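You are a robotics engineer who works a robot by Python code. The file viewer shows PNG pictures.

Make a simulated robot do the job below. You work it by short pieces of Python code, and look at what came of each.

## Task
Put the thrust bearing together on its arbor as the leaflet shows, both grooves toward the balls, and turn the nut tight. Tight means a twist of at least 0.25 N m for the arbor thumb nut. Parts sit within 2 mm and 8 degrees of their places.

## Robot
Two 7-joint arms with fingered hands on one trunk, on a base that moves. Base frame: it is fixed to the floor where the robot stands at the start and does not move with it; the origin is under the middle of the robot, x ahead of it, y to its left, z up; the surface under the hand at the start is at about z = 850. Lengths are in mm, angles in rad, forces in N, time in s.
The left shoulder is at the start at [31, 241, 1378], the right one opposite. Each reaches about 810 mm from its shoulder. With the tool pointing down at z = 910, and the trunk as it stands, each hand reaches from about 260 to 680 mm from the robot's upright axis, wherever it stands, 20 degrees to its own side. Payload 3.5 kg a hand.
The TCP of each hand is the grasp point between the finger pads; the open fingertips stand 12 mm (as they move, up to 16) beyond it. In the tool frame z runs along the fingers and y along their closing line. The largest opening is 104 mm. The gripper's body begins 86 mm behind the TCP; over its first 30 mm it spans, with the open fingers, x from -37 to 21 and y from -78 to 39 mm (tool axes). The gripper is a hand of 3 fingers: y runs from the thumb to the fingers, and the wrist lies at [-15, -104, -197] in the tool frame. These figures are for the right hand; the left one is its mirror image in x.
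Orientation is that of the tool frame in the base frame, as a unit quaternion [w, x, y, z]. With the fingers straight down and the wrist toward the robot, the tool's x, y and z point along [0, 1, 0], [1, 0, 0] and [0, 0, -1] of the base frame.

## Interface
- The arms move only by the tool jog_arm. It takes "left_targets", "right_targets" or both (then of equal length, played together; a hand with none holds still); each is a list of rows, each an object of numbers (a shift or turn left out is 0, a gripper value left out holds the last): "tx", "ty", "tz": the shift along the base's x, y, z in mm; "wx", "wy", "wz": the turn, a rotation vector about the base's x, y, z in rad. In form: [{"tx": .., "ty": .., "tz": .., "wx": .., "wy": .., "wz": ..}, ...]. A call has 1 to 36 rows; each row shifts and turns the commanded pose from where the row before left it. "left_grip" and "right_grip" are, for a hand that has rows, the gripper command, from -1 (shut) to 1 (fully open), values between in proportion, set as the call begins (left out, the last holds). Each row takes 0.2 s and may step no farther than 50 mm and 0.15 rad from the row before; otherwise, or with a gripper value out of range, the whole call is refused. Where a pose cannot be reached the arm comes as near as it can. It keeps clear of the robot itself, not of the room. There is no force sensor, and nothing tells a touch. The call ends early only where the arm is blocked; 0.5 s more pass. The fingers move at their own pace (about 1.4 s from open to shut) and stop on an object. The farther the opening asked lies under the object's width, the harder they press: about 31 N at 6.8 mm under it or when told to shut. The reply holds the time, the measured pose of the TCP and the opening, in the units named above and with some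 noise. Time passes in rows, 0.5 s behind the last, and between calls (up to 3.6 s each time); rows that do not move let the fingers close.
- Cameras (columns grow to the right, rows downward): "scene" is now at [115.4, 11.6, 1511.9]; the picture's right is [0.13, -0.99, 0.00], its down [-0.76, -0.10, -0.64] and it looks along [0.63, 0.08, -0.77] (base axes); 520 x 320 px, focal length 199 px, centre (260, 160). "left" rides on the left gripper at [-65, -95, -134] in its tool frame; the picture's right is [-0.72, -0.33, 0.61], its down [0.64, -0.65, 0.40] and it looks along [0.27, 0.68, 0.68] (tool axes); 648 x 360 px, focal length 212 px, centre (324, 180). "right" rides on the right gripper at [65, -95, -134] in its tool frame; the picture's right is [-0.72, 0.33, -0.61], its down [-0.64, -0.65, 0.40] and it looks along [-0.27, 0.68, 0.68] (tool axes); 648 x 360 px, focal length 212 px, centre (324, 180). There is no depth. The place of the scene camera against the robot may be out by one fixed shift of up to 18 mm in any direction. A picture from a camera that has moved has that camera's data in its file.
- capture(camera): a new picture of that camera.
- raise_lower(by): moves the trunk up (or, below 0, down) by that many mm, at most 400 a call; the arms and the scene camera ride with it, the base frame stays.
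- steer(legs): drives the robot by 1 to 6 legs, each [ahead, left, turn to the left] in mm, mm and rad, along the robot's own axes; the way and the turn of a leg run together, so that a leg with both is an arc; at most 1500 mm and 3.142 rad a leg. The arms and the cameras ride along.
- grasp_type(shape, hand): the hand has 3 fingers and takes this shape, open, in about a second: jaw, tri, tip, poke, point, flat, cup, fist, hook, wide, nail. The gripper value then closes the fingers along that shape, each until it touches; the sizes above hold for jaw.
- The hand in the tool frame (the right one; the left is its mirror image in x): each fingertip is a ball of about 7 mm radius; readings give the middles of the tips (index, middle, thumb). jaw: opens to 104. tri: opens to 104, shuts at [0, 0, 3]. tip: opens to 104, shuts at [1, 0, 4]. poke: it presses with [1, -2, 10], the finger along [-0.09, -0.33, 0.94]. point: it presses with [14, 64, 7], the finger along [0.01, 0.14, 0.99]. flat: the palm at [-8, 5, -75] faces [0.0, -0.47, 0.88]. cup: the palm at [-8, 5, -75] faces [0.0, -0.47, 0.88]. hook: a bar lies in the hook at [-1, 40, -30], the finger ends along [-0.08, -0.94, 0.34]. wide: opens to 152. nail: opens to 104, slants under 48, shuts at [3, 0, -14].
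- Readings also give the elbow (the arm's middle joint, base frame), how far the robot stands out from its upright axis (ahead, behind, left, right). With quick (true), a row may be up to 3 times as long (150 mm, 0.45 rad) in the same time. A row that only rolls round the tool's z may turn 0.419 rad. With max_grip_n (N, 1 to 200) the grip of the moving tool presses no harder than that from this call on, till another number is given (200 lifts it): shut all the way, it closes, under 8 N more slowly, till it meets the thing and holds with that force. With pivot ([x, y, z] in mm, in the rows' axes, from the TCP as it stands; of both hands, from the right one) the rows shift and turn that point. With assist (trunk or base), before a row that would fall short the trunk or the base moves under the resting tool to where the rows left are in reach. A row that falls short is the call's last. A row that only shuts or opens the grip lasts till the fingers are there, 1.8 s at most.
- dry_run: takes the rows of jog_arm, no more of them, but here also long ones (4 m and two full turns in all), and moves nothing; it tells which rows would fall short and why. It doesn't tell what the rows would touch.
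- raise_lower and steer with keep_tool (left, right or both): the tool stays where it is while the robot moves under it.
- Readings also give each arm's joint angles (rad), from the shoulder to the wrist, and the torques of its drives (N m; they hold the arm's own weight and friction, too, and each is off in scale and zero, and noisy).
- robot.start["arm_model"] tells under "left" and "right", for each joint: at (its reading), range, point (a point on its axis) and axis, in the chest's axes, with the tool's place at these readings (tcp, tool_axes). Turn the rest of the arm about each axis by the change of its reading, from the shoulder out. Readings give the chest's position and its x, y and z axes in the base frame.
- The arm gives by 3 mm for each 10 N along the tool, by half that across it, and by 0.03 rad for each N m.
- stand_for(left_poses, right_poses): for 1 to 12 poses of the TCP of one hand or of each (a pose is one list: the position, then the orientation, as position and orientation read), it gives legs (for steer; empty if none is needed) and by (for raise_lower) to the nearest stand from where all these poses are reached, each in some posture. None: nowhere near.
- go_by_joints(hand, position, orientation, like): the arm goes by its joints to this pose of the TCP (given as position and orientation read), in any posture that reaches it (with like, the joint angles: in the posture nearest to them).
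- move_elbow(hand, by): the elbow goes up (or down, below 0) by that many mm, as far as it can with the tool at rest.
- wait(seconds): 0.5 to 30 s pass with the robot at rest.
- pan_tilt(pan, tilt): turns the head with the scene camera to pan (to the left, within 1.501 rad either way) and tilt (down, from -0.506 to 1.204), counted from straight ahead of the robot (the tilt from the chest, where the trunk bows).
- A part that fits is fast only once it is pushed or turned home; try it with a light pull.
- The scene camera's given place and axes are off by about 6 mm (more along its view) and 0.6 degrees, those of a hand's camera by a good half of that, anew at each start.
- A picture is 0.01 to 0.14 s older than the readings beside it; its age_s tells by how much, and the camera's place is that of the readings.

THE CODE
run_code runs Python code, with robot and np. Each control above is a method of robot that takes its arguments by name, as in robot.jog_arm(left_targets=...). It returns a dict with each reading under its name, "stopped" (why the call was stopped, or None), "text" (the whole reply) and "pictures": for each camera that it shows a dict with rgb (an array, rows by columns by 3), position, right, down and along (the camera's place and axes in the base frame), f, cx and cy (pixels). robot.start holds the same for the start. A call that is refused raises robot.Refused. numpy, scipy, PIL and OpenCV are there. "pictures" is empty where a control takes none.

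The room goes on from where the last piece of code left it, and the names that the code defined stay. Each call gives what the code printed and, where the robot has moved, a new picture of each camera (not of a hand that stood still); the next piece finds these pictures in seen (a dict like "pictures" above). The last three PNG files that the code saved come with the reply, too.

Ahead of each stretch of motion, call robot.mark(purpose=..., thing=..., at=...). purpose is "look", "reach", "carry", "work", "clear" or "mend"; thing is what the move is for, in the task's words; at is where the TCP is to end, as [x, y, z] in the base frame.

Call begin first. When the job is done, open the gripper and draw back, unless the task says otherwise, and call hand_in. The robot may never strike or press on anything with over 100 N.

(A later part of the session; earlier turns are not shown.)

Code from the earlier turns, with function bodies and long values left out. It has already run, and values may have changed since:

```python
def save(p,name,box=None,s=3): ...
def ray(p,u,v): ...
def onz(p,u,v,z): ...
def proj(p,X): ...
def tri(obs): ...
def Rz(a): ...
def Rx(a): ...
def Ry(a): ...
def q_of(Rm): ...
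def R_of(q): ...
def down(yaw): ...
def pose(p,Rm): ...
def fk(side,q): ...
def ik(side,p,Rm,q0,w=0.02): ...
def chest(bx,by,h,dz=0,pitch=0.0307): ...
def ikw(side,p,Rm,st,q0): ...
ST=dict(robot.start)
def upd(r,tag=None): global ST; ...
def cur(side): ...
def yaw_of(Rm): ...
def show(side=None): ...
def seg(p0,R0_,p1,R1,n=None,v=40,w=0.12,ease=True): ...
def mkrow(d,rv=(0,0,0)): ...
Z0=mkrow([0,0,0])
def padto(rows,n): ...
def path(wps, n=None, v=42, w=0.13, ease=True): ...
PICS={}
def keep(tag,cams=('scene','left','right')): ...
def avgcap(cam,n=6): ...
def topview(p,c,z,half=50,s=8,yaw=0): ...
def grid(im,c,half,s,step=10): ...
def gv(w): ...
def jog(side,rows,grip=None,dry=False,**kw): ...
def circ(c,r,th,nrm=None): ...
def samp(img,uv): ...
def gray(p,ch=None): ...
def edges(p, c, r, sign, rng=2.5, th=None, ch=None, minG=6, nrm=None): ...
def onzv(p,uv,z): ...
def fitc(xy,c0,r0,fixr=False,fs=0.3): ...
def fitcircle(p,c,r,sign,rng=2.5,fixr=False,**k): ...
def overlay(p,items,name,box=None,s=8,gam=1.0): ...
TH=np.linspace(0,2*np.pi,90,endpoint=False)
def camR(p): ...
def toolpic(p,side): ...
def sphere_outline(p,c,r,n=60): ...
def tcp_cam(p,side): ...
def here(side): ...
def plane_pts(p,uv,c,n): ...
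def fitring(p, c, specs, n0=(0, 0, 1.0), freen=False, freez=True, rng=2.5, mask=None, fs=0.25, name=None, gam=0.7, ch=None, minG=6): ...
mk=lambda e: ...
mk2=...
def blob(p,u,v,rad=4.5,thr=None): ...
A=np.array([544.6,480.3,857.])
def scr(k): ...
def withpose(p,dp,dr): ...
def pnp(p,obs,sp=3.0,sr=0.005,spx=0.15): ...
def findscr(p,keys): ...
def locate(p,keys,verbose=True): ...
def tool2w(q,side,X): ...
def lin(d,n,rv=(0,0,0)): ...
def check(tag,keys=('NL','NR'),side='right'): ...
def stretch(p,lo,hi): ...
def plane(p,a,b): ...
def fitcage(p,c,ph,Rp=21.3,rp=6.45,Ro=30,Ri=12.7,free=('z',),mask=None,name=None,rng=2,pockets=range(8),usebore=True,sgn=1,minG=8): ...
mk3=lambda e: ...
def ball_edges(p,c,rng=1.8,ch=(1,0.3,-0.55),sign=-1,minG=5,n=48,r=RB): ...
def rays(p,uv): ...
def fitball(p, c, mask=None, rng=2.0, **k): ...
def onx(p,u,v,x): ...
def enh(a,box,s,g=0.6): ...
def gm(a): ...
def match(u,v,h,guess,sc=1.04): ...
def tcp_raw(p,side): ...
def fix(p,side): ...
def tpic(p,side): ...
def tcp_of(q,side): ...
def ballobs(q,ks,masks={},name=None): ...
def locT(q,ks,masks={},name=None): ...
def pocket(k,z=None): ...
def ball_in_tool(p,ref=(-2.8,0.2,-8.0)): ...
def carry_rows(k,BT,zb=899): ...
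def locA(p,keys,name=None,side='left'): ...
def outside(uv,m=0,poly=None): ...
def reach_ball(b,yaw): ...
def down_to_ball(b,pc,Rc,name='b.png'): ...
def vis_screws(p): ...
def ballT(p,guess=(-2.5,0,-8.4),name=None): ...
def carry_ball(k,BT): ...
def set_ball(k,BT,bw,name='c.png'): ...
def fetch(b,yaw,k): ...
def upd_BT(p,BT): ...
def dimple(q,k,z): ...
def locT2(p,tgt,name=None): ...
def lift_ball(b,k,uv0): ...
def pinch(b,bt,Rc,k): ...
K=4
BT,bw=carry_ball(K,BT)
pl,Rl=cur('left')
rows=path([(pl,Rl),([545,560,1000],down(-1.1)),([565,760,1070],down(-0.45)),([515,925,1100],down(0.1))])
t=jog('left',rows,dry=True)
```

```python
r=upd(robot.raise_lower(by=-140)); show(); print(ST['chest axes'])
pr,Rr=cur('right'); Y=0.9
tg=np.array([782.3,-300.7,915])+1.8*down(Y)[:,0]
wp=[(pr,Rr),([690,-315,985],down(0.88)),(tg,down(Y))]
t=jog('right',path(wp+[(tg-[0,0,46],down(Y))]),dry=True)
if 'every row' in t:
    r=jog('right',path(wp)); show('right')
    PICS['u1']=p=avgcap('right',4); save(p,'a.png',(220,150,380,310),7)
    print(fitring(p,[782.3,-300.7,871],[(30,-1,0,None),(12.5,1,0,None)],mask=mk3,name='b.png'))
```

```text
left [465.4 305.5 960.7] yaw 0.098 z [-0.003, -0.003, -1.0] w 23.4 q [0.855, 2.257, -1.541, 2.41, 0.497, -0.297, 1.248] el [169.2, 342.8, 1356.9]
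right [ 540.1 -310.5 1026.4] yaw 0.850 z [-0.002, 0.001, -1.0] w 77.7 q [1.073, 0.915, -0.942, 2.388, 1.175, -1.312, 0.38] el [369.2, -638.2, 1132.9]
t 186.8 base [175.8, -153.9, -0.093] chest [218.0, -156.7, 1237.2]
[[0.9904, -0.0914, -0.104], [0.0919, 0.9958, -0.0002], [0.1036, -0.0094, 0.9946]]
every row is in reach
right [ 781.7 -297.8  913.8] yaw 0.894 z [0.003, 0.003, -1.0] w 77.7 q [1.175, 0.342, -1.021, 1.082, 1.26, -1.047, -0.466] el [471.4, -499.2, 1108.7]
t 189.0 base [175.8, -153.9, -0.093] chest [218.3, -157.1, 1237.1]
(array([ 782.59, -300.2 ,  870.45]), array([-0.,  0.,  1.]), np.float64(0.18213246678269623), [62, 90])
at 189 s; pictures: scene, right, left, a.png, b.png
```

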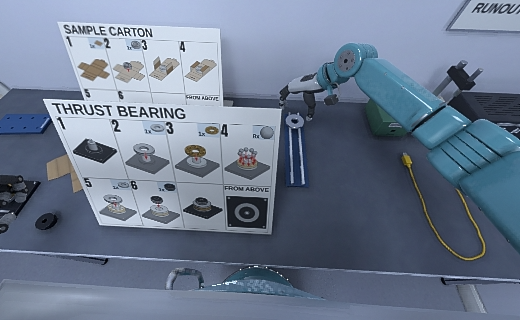

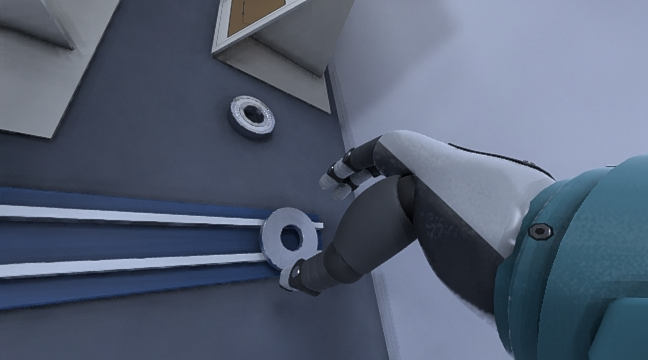

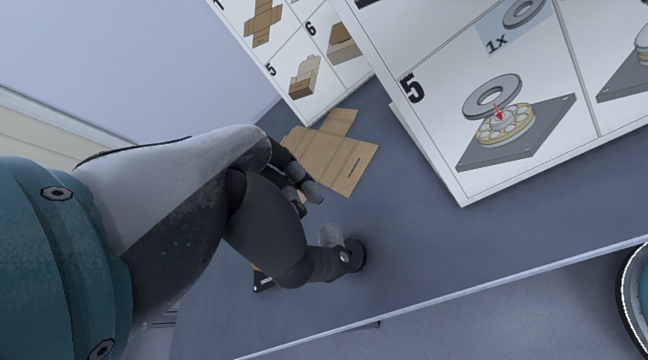

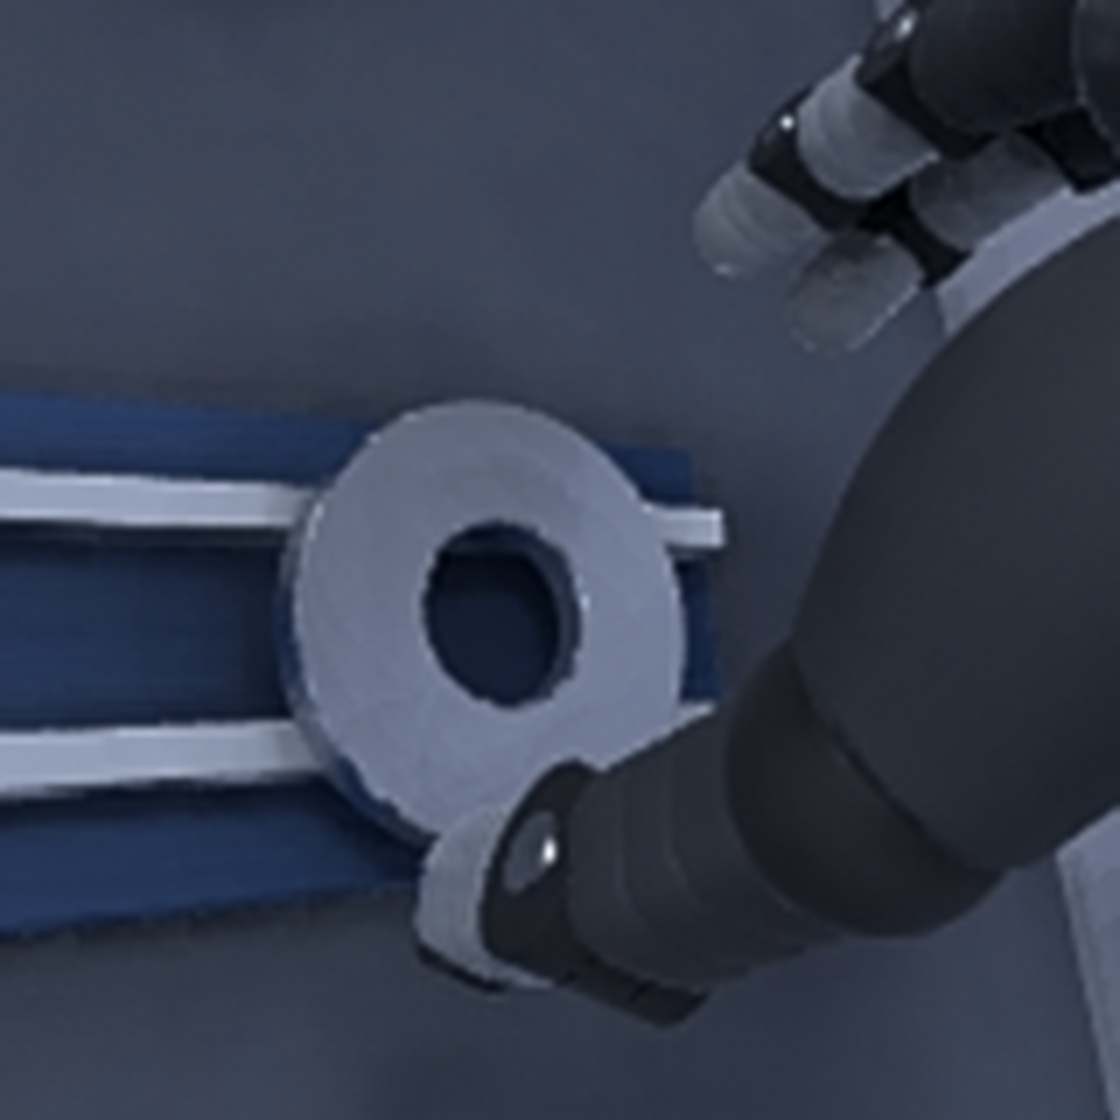

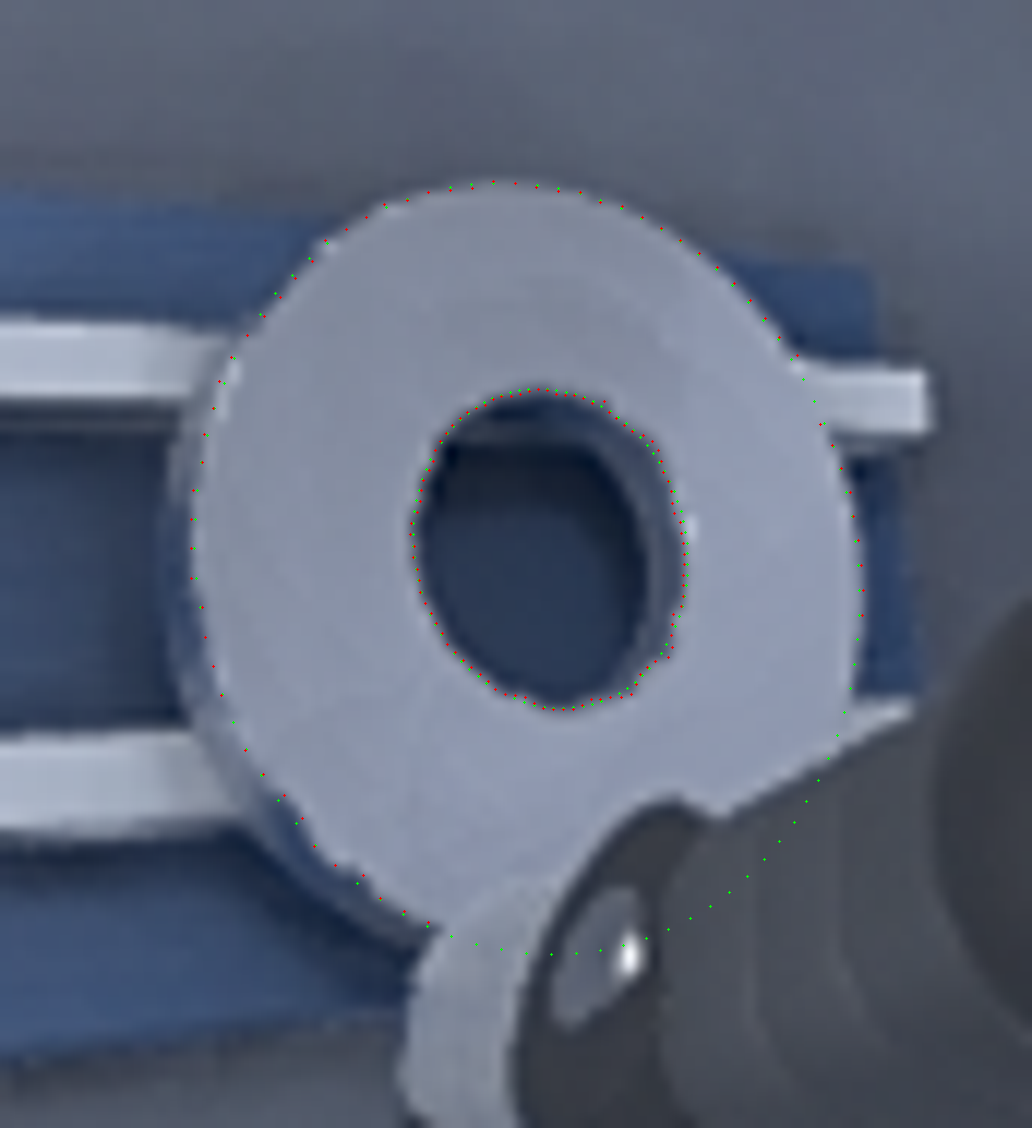

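```python
pc,Rc=tcp_cam(p,'right')
tg=np.array([782.6,-300.2,871.7])+1.6*Rc[:,0]*[1,1,0]+0.7*Rc[:,1]*[1,1,0]
r=jog('right',path([(pc,Rc),(tg,Rc)],n=4)); show('right'); print(ST['right_joint torques'])
PICS['u2']=avgcap('right',3); tp=toolpic(PICS['u2'],'right')
f=fitring(tp,[-1.6,-0.7,1.2],[(30,-1,0,None),(12.5,1,0,None)],mask=mk2,freen=False,rng=3,name='a.png'); print(f)
if np.linalg.norm(f[0]-[-1.6,-0.7,1.0])<1.8:
    r=jog('right',[Z0],grip=-1,max_grip_n=15); show('right'); print(ST['right_fingertips'])
    PICS['u3']=avgcap('right',3); tp=toolpic(PICS['u3'],'right')
    print(fitring(tp,f[0],[(30,-1,0,None),(12.5,1,0,None)],mask=mk2,freen=True,name='b.png'))
```

```text
right [ 781.3 -299.5  871.5] yaw 0.894 z [0.004, 0.001, -1.0] w 77.7 q [1.117, 0.309, -1.019, 0.988, 1.26, -0.974, -0.555] el [466.5, -491.2, 1093.3]
t 190.2 base [175.8, -153.9, -0.093] chest [218.4, -157.0, 1237.1]
[15.18, 0.08, 4.91, 2.92, 0.12, 0.57, 0.0]
(array([-0.97, -0.11,  1.42]), array([0., 0., 1.]), np.float64(0.20261265275925755), [52, 90])
right [ 781.3 -299.2  871.6] yaw 0.894 z [0.004, 0.001, -1.0] w 52.4 q [1.119, 0.307, -1.019, 0.988, 1.26, -0.976, -0.553] el [466.5, -491.2, 1093.3]
t 192.0 base [175.8, -153.9, -0.093] chest [218.4, -156.8, 1237.1]
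[[6.8, 33.8, 3.8], [-12.6, 33.9, 4.0], [0.3, -34.0, 2.8]]
(array([-2.05,  1.54,  1.62]), array([0.01, 0.01, 1.  ]), np.float64(0.17067899773047568), [46, 90])
at 192 s; pictures: scene, right, a.png, b.png
```

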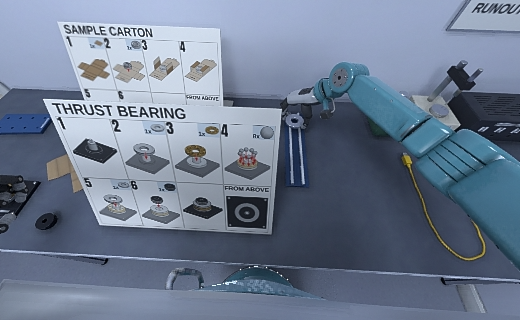

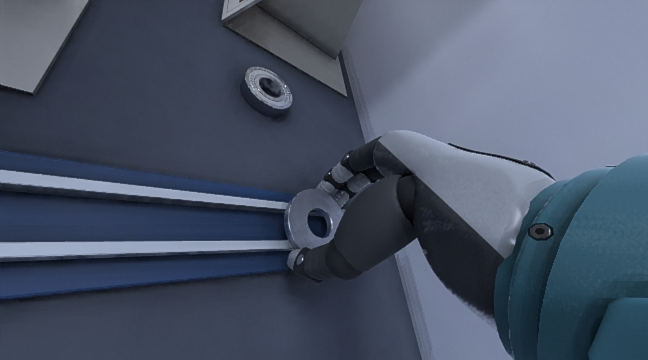

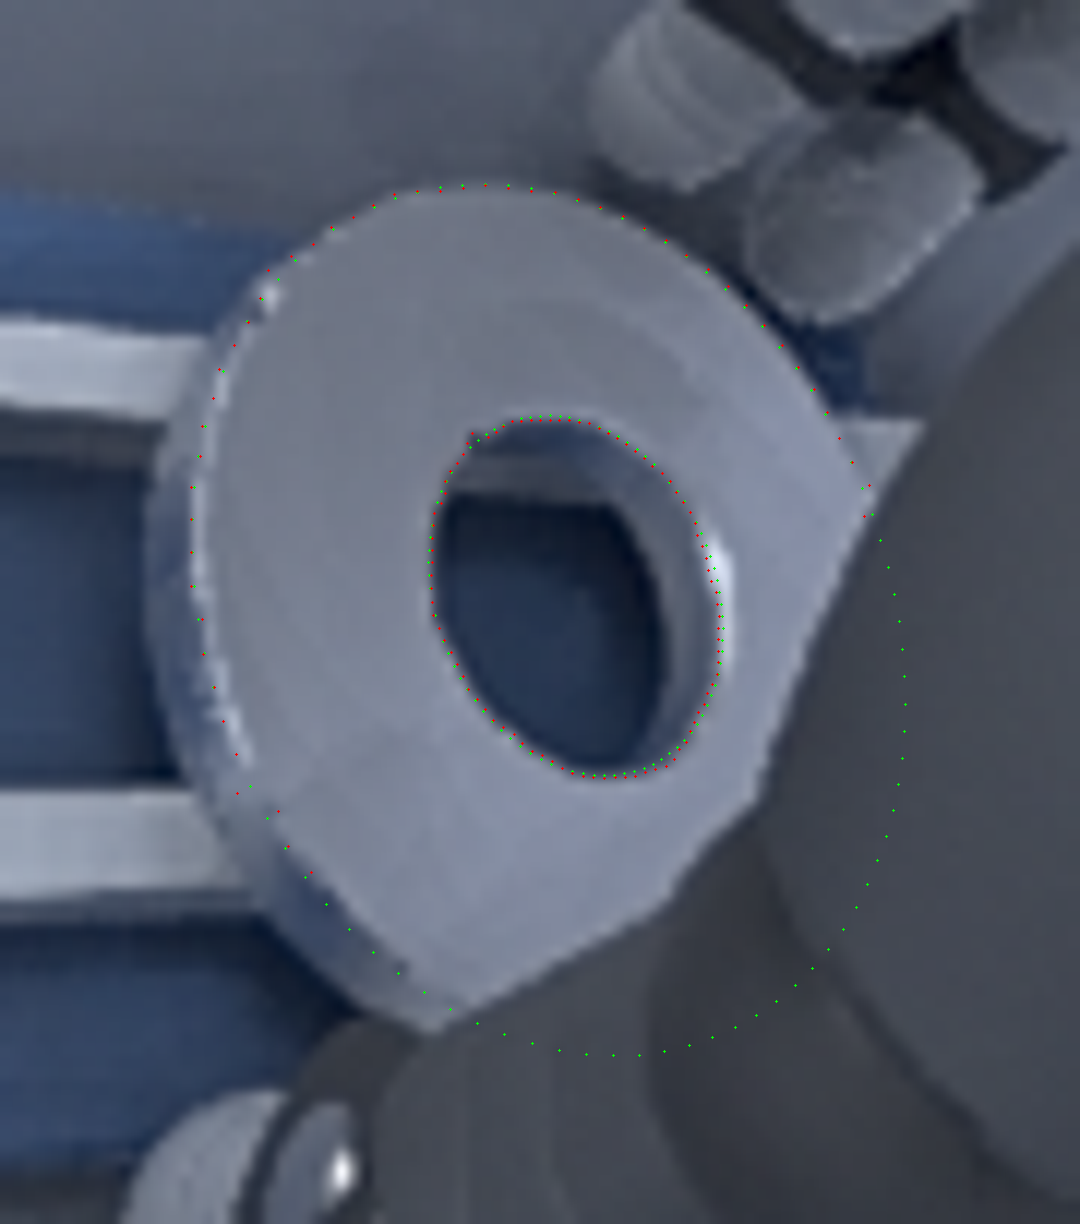

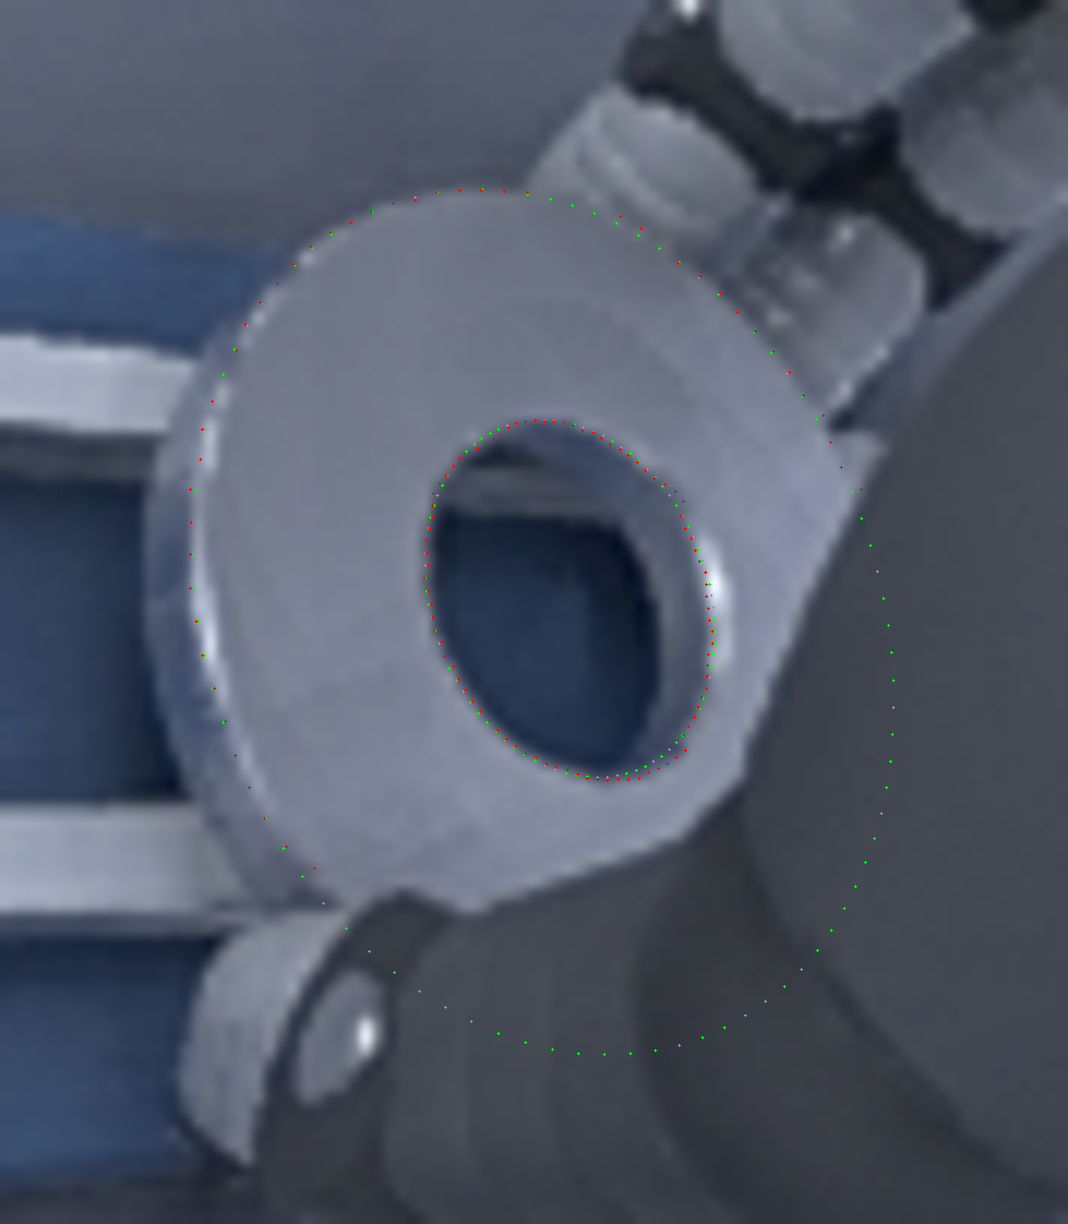

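```python
robot.mark(purpose="carry",thing="upper race to the arbor",at=[544.5,480,888])
pr,Rr=cur('right')
rows=path([(pr,Rr),(pr+[-2,-1,35],Rr),([690,-315,985],down(0.88)),([555,-310,1025],down(0.85))])
t=jog('right',rows,dry=True)
if 'every row' in t:
    r=jog('right',rows); show('right'); print(ST['right_fingertips'])
    r=upd(robot.raise_lower(by=140)); show()
    PICS['u4']=avgcap('right',3); tp=toolpic(PICS['u4'],'right')
    print(fitring(tp,[-2,1.5,1.6],[(30,-1,0,None),(12.5,1,0,None)],mask=mk2,freen=True,name='b.png'))
for by in (480,540,600):
  st=(205+0.087*(by-520),by,-0.09,0); print(st)
  q0=np.array([0.75,0.5,-1.55,1.8,0.39,-0.8,0.6])
  for yaw in (2.8,2.4,2.0,1.5,0.85,0,-0.4,-0.8):
    q_,e,pts=ikw('right',[544.6,480.3,900],down(yaw),st,q0); print('  ',yaw,round(e,1),q_,pts[3].round(),pts[5].round())
  q_,e,pts=ikw('right',[473,346,868],down(0.6),st,q0); print('  nut',round(e,1),q_,pts[3].round())
```

```text
every row is in reach
right [ 554.6 -311.1 1023.8] yaw 0.858 z [0.0, -0.004, -1.0] w 51.9 q [1.073, 0.887, -0.935, 2.328, 1.182, -1.314, 0.33] el [375.6, -632.1, 1132.2]
t 194.4 base [175.8, -153.9, -0.093] chest [216.6, -157.2, 1237.9]
[[5.3, 33.4, 4.5], [-10.6, 34.1, 3.8], [-1.3, -34.8, 2.5]]
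left [ 466.2  304.4 1099.4] yaw 0.098 z [-0.006, -0.003, -1.0] w 23.4 q [0.771, 2.176, -1.466, 2.374, 0.592, -0.358, 1.203] el [160.6, 354.5, 1487.7]
right [ 555.7 -312.7 1164.7] yaw 0.860 z [-0.003, -0.003, -1.0] w 51.9 q [0.956, 0.819, -0.859, 2.222, 1.185, -1.358, 0.232] el [356.7, -618.0, 1255.2]
t 196.7 base [175.8, -153.9, -0.093] chest [191.4, -155.5, 1375.5]
(array([-1.94,  0.37,  1.15]), array([ 0.01, -0.02,  1.  ]), np.float64(0.2622423912549099), [40, 87])
(201.52, 480, -0.09, 0)
   2.8 0.0 [ 0.88 -0.17 -1.21  0.69  1.32 -1.63 -2.11] [ 443.  294. 1191.] [ 648.  459. 1097.]
   2.4 0.0 [ 0.81  0.02 -1.21  0.99  1.4  -1.43 -1.7 ] [ 432.  239. 1171.] [ 632.  421. 1097.]
   2.0 0.0 [ 0.77  0.18 -1.26  1.24  1.39 -1.16 -1.28] [ 418.  191. 1162.] [ 602.  392. 1097.]
   1.5 0.0 [ 0.86  0.35 -1.53  1.51  1.2  -0.74 -0.53] [ 421.  143. 1181.] [ 552.  375. 1097.]
   0.85 0.0 [ 0.76  0.38 -1.55  1.72  0.39 -0.85  0.61] [ 396.  135. 1162.] [ 487.  392. 1097.]
   0 0.0 [ 0.51  0.17 -1.39  1.69 -0.13 -1.44  1.33] [ 351.  200. 1112.] [ 440.  465. 1097.]
   -0.4 0.0 [ 0.47  0.03 -1.35  1.56 -0.21 -1.67  1.61] [ 347.  244. 1107.] [ 443.  507. 1097.]
   -0.8 0.0 [ 0.47 -0.12 -1.3   1.37 -0.21 -1.85  1.9 ] [ 350.  288. 1114.] [ 461.  545. 1097.]
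  nut 0.0 [ 0.45  0.79 -1.44  1.99  0.03 -0.8   0.88] [ 291.   36. 1167.]
(206.74, 540, -0.09, 0)
   2.8 0.0 [ 0.86  0.06 -1.26  0.97  1.4  -1.64 -2.06] [ 445.  286. 1180.] [ 648.  459. 1097.]
   2.4 0.0 [ 0.8   0.21 -1.22  1.16  1.45 -1.44 -1.71] [ 428.  243. 1169.] [ 632.  421. 1097.]
   2.0 0.0 [ 0.75  0.35 -1.24  1.37  1.44 -1.18 -1.33] [ 409.  201. 1165.] [ 602.  392. 1097.]
   1.5 0.0 [ 0.83  0.52 -1.48  1.6   1.27 -0.75 -0.65] [ 404.  156. 1188.] [ 552.  375. 1097.]
   0.85 0.0 [ 0.77  0.57 -1.55  1.82  0.42 -0.77  0.58] [ 385.  144. 1178.] [ 487.  392. 1097.]
   0 0.0 [ 0.48  0.36 -1.35  1.85 -0.11 -1.4   1.3 ] [ 340.  205. 1117.] [ 440.  465. 1097.]
   -0.4 0.0 [ 0.43  0.22 -1.3   1.75 -0.2  -1.66  1.57] [ 336.  248. 1104.] [ 443.  507. 1097.]
   -0.8 0.0 [ 0.42  0.07 -1.24  1.59 -0.24 -1.87  1.83] [ 338.  293. 1101.] [ 461.  545. 1097.]
  nut 0.0 [ 0.43  0.96 -1.42  2.    0.05 -0.65  0.87] [ 275.   60. 1199.]
(211.96, 600, -0.09, 0)
   2.8 0.0 [ 0.85  0.25 -1.28  1.13  1.45 -1.64 -2.08] [ 441.  291. 1181.] [ 648.  459. 1097.]
   2.4 0.0 [ 0.79  0.37 -1.21  1.27  1.5  -1.46 -1.76] [ 419.  255. 1173.] [ 632.  421. 1097.]
   2.0 0.0 [ 0.73  0.51 -1.2   1.44  1.5  -1.2  -1.42] [ 395.  219. 1172.] [ 602.  392. 1097.]
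   1.5 0.0 [ 0.77  0.67 -1.39  1.66  1.36 -0.78 -0.82] [ 379.  177. 1193.] [ 552.  375. 1097.]
   0.85 0.0 [ 0.79  0.74 -1.58  1.88  0.48 -0.66  0.52] [ 369.  161. 1202.] [ 487.  392. 1097.]
   0 0.0 [ 0.45  0.56 -1.32  1.96 -0.07 -1.32  1.3 ] [ 326.  212. 1134.] [ 440.  465. 1097.]
   -0.4 0.0 [ 0.4   0.41 -1.26  1.89 -0.17 -1.61  1.56] [ 324.  254. 1112.] [ 443.  507. 1097.]
   -0.8 0.0 [ 0.37  0.25 -1.19  1.76 -0.22 -1.84  1.79] [ 326.  299. 1100.] [ 461.  545. 1097.]
  nut 0.0 [ 0.41  1.11 -1.4   1.98  0.09 -0.47  0.84] [ 262.   95. 1233.]
at 197 s; pictures: scene, right, left, b.png
```

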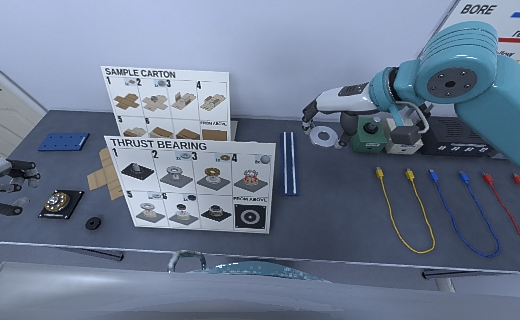

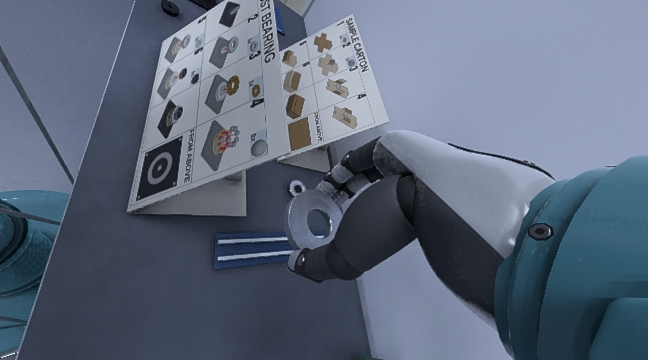

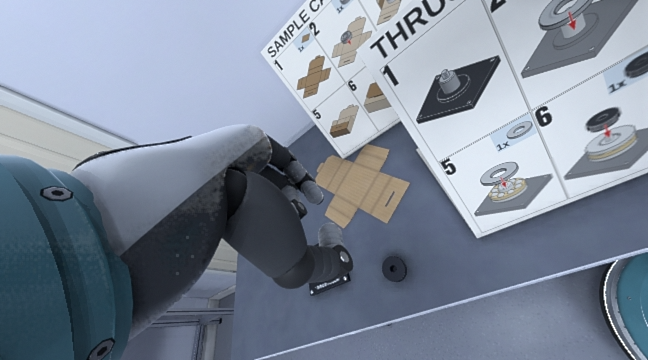

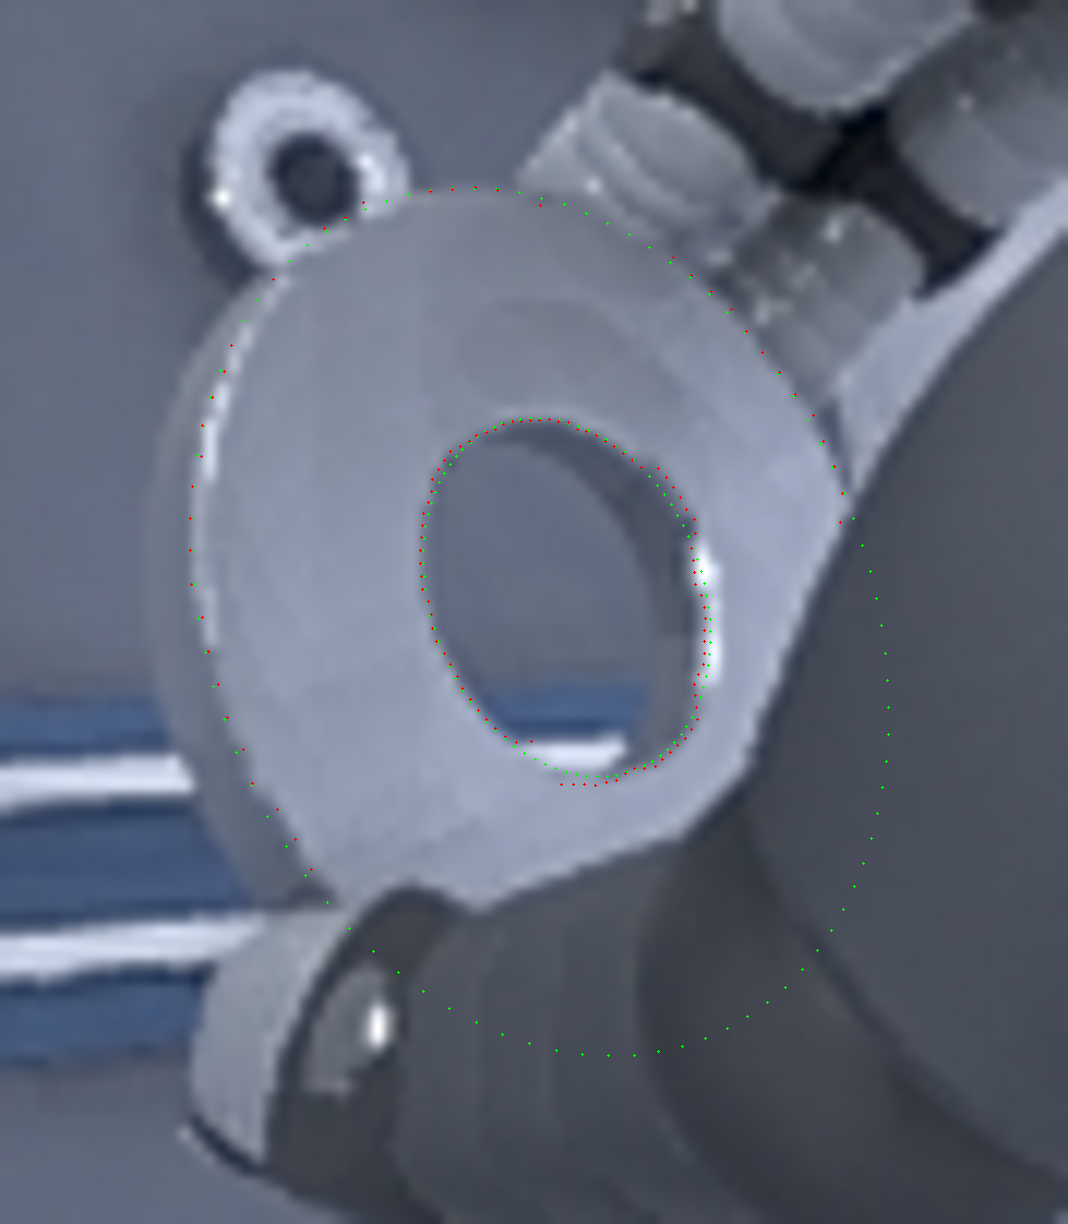

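```python
r=upd(robot.steer(legs=[[-29,679,0]])); show()
PICS['v1']=avgcap('right',4); save(PICS['v1'],'c.png',(90,170,250,360),6)
RT=np.array([-2.0,0.9,1.4])
pr,Rr=cur('right'); Rt=down(0.85)
tg=np.array([A[0],A[1],906.])-Rt@RT
rows=path([(pr,Rr),([560,445,1050],Rt),(tg+[0,0,35],Rt),(tg,Rt)])
t=jog('right',rows,dry=True)
if 'every row' in t:
    r=jog('right',rows); show('right')
    q=check('v2'); tp=toolpic(PICS['v2'],'right')
    f=fitring(tp,RT,[(30,-1,0,None),(12.5,1,0,None)],mask=mk2,freen=True,name='a.png'); print(f)
    print(fitring(tp,RT,[(30,-1,0,None),(12.5,1,0,None)],mask=mk2,freen=False))
    print('race top centre',tool2w(q,'right',f[0]))
    save(q,'b.png',(220,160,380,320),7)
```

```text
left [ 495.3  988.3 1100.2] yaw 0.106 z [-0.003, -0.003, -1.0] w 23.4 q [0.768, 2.176, -1.463, 2.374, 0.595, -0.358, 1.203] el [191.3, 1035.4, 1485.1]
right [ 588.9  372.6 1165.8] yaw 0.864 z [-0.004, -0.005, -1.0] w 51.6 q [0.958, 0.817, -0.857, 2.222, 1.185, -1.36, 0.232] el [392.1, 64.8, 1257.4]
t 200.8 base [209.4, 525.3, -0.085] chest [222.9, 528.1, 1375.6]
every row is in reach
right [542.1 481.3 906.8] yaw 0.856 z [0.001, 0.002, -1.0] w 50.9 q [0.499, 0.513, -1.223, 1.864, 0.424, -0.922, 0.309] el [344.8, 150.8, 1133.4]
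t 203.6 base [209.4, 525.5, -0.085] chest [222.8, 527.9, 1375.6]
pnp dp [ 0.1  -1.21 -0.98] dr [-0.0009, 0.0002, -0.0] res [-0.    0.01  0.   -0.  ]
(array([-1.8 , -0.19,  0.41]), array([ 0.  , -0.04,  1.  ]), np.float64(0.17338777193640986), [46, 90])
(array([-2.93,  1.63,  2.96]), array([ 0., -0.,  1.]), np.float64(0.32652397371754205), [46, 90])
race top centre [544.02 478.76 905.4 ]
at 204 s; pictures: scene, right, left, c.png, a.png, b.png
```

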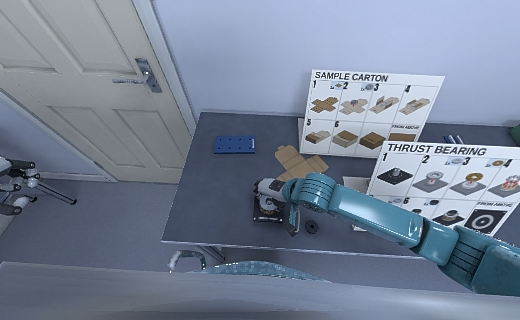

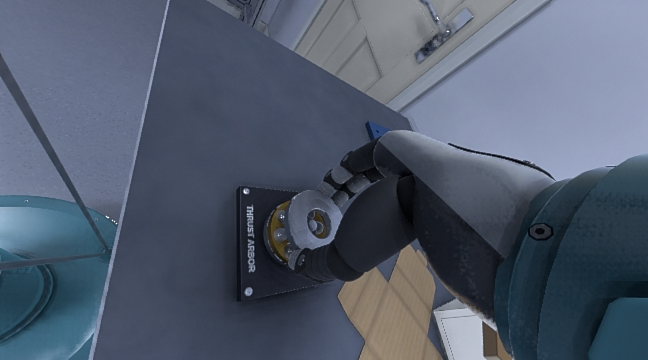

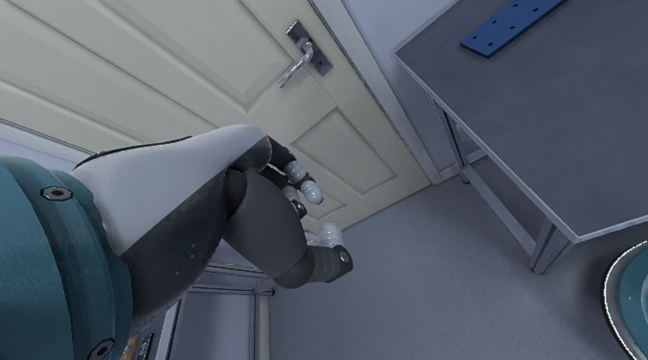

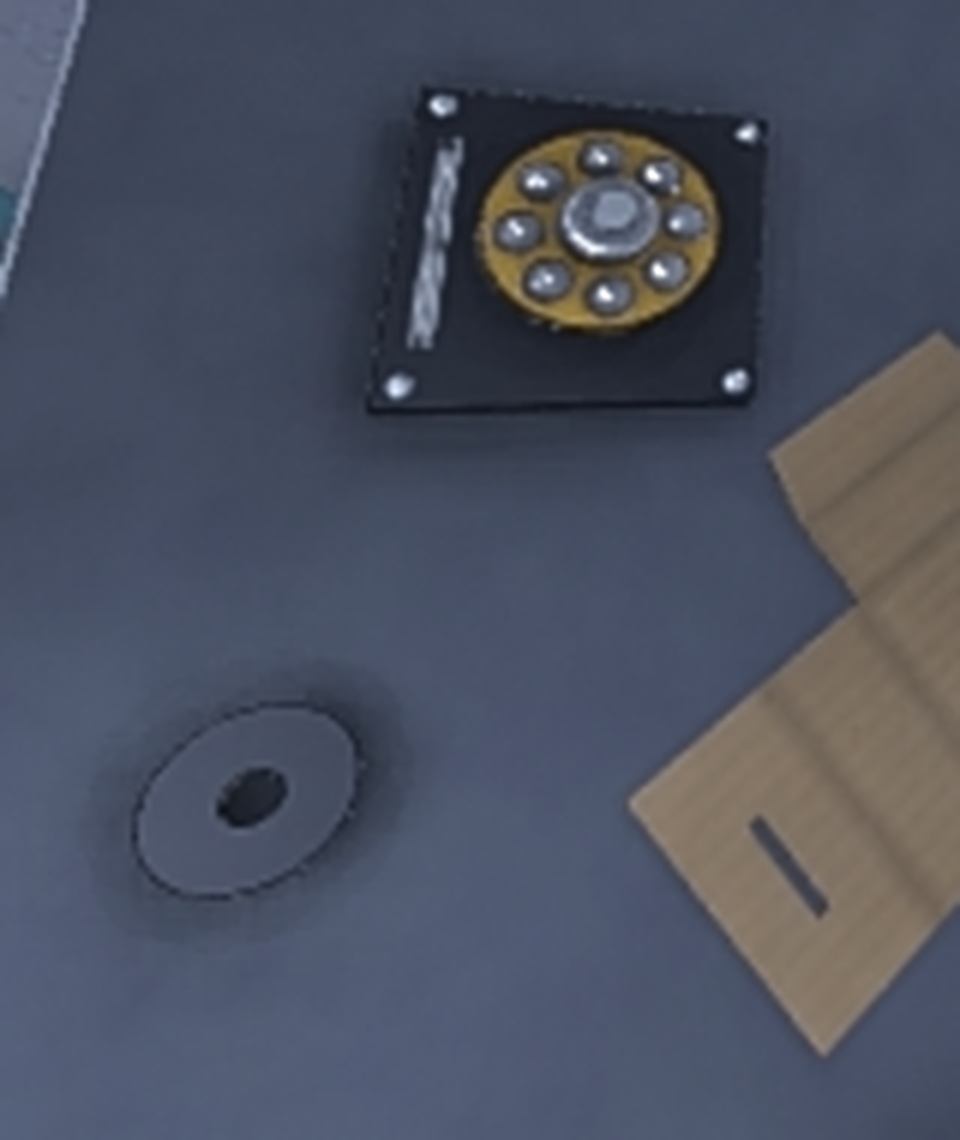

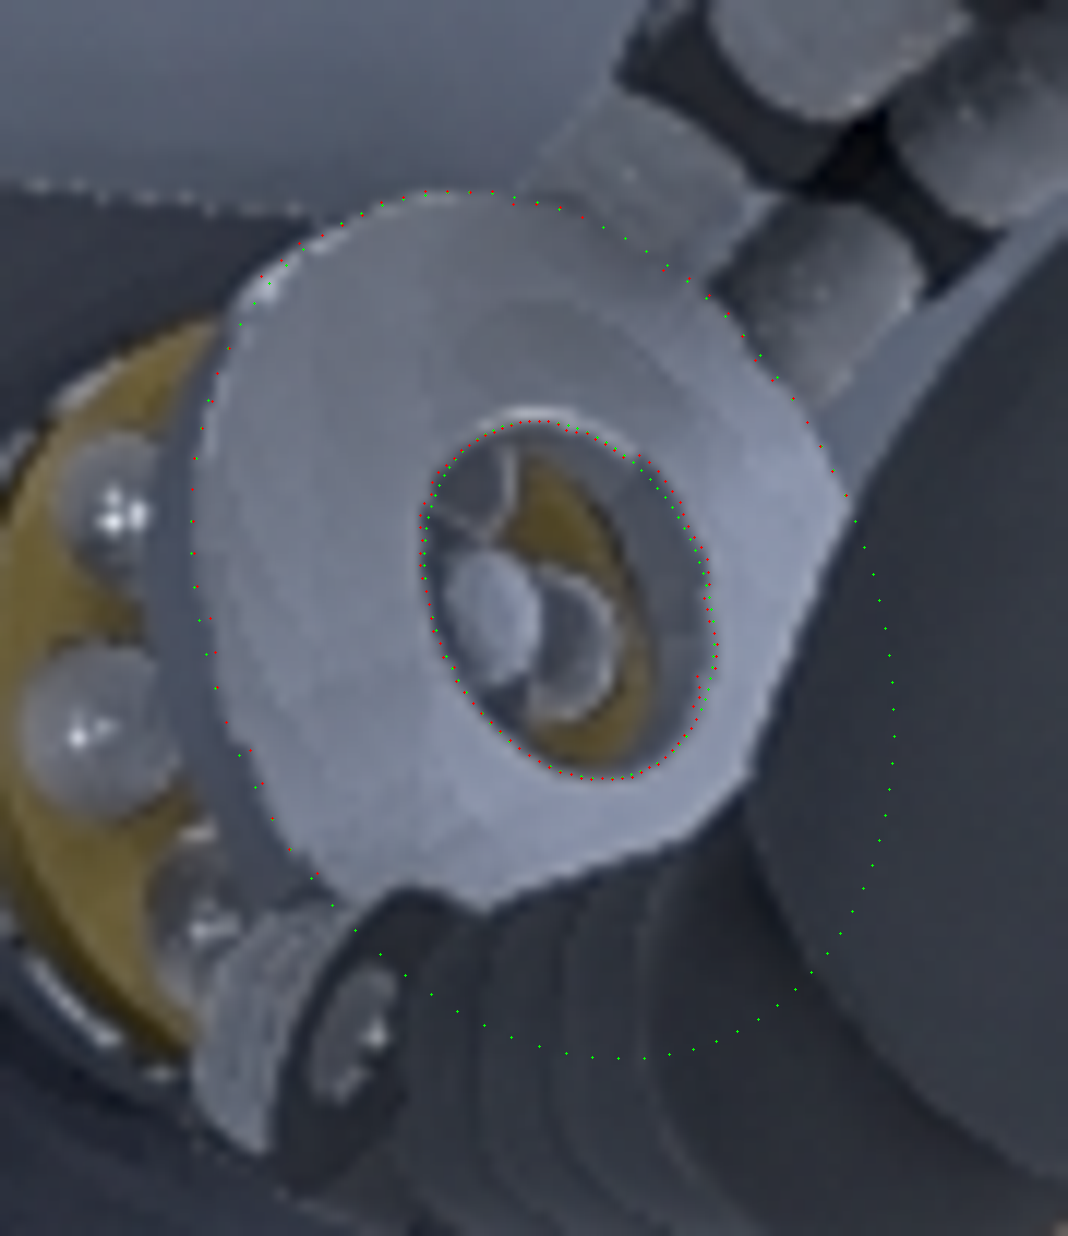

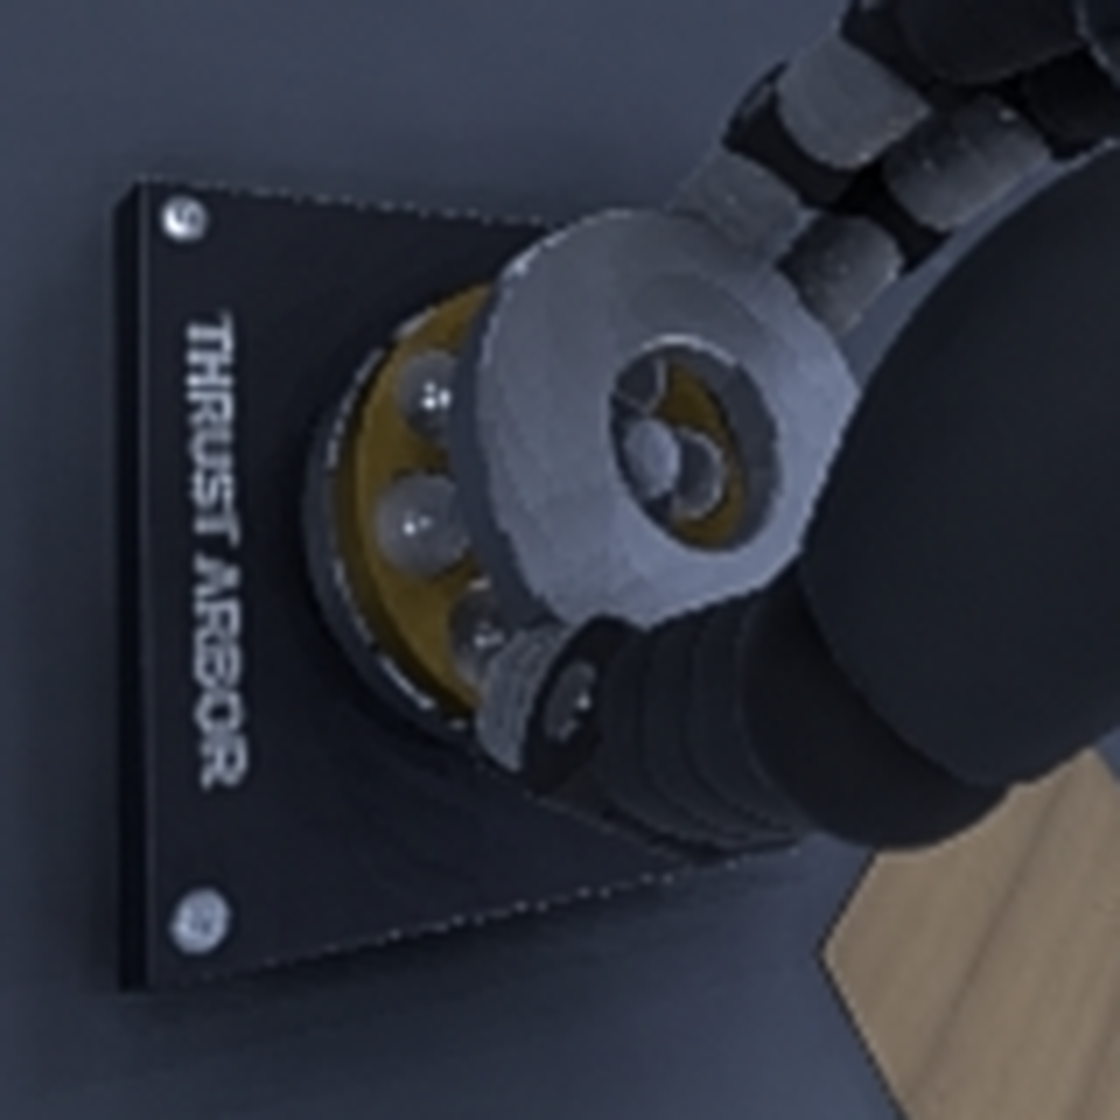

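```python
import inspect
show('right')
```

```text
right [542.1 481.3 906.8] yaw 0.856 z [0.001, 0.002, -1.0] w 50.9 q [0.499, 0.513, -1.223, 1.864, 0.424, -0.922, 0.309] el [344.8, 150.8, 1133.4]
t 203.6 base [209.4, 525.5, -0.085] chest [222.8, 527.9, 1375.6]
at 204 s; pictures: none, as the robot has not moved
```

```python
q=check('v3')
save(PICS['v3'],'a.png',s=2)
print(A, f if not callable(f) else '')
print(tcp_cam(q,'right'))
c=tool2w(q,'right',[-1.8,-0.2,0.4]); print(c)
overlay(q,[(proj(q,circ(c,30,TH)),(0,255,0)),(proj(q,circ(c,12.5,TH)),(0,255,0)),(proj(q,circ([A[0],A[1],896.3],5,TH)),(255,0,0)),(proj(q,circ([A[0],A[1],886],12.4,TH)),(0,0,255))],'b.png',s=8,gam=0.7)
```

```text
pnp dp [ 0.09 -1.21 -0.97] dr [-0.0009, 0.0002, -0.0] res [-0.    0.01  0.   -0.  ]
[544.6 480.3 857. ] (array([-1.8 , -0.19,  0.41]), array([ 0.  , -0.04,  1.  ]), np.float64(0.17338777193640986), [46, 90])
(array([542.79, 480.09, 905.81]), array([[-0.75,  0.66,  0.  ],
       [ 0.66,  0.75, -0.  ],
       [-0.  ,  0.  , -1.  ]]))
[544.01 478.75 905.41]
at 204 s; pictures: a.png, b.png
```

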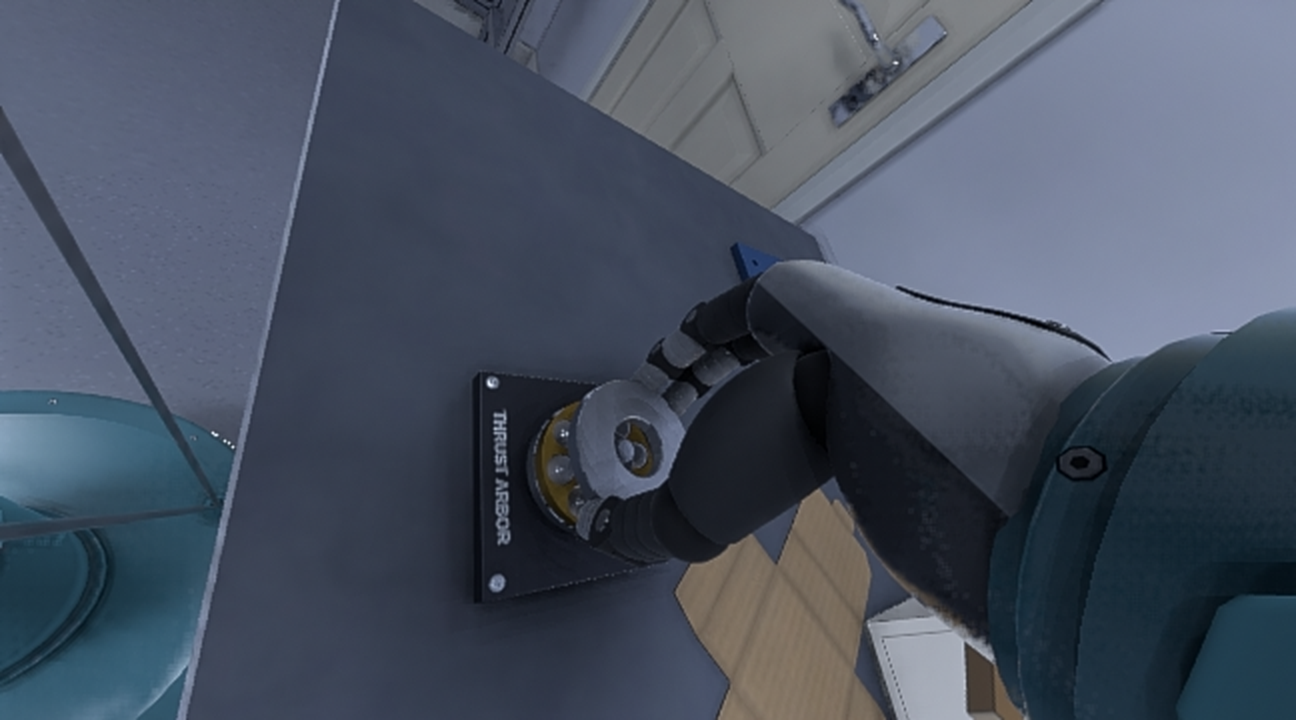

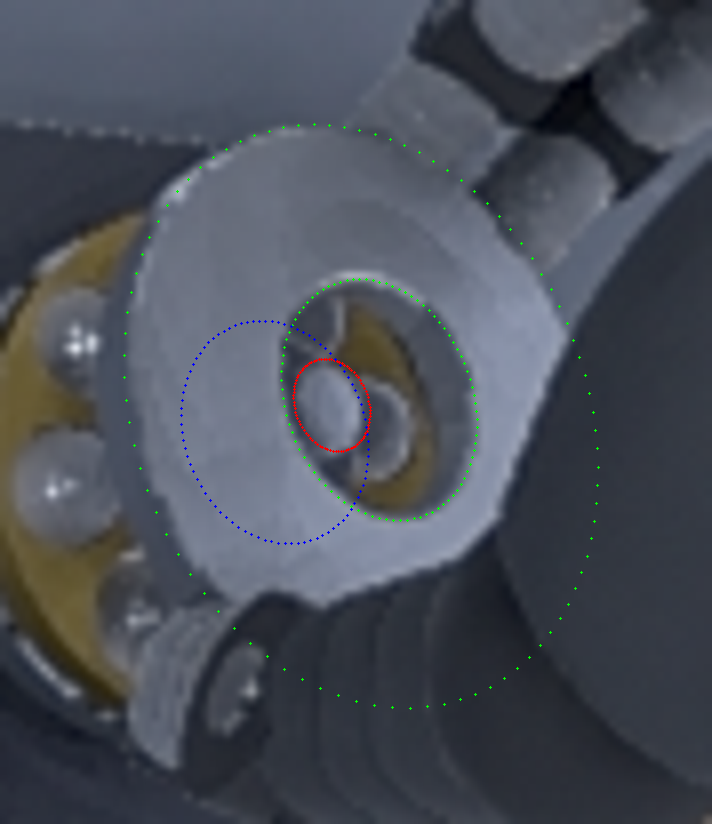

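```python
robot.mark(purpose="carry",thing="upper race onto the arbor",at=[543,483,888])
r=jog('right',[mkrow([0.4,1.0,-3]),mkrow([0.2,0.5,-5]),mkrow([0,0,-3])])
show('right')
q=check('v4')
print(tcp_cam(q,'right')[0])
tp=toolpic(PICS['v4'],'right')
c=tool2w(q,'right',[-1.8,-0.2,0.4]); print(c)
f=fitring(q,c,[(30,-1,0,None),(12.5,1,0,None)],freen=True,mask=mk2,name='a.png'); print(f)
overlay(q,[(proj(q,circ(c,30,TH)),(0,255,0)),(proj(q,circ(c,12.5,TH)),(0,255,0)),(proj(q,circ([A[0],A[1],896.3],5,TH)),(255,0,0)),(proj(q,circ([A[0],A[1],886],12.4,TH)),(0,0,255))],'b.png',s=8,gam=0.7)
```

```text
right [541.7 481.1 895.8] yaw 0.856 z [0.001, 0.002, -1.0] w 50.9 q [0.487, 0.501, -1.23, 1.827, 0.412, -0.892, 0.302] el [342.4, 153.1, 1130.8]
t 204.6 base [209.4, 525.5, -0.085] chest [222.8, 527.9, 1375.6]
pnp dp [ 0.46  1.21 -0.  ] dr [0.0005, -0.0002, 0.0004] res [-0.  0.  0. -0.]
[542.52 481.23 894.76]
[543.76 479.89 894.36]
(array([543.79, 479.96, 894.12]), array([0.03, 0.02, 1.  ]), np.float64(0.20233980706263122), [48, 90])
at 205 s; pictures: scene, right, a.png, b.png
```

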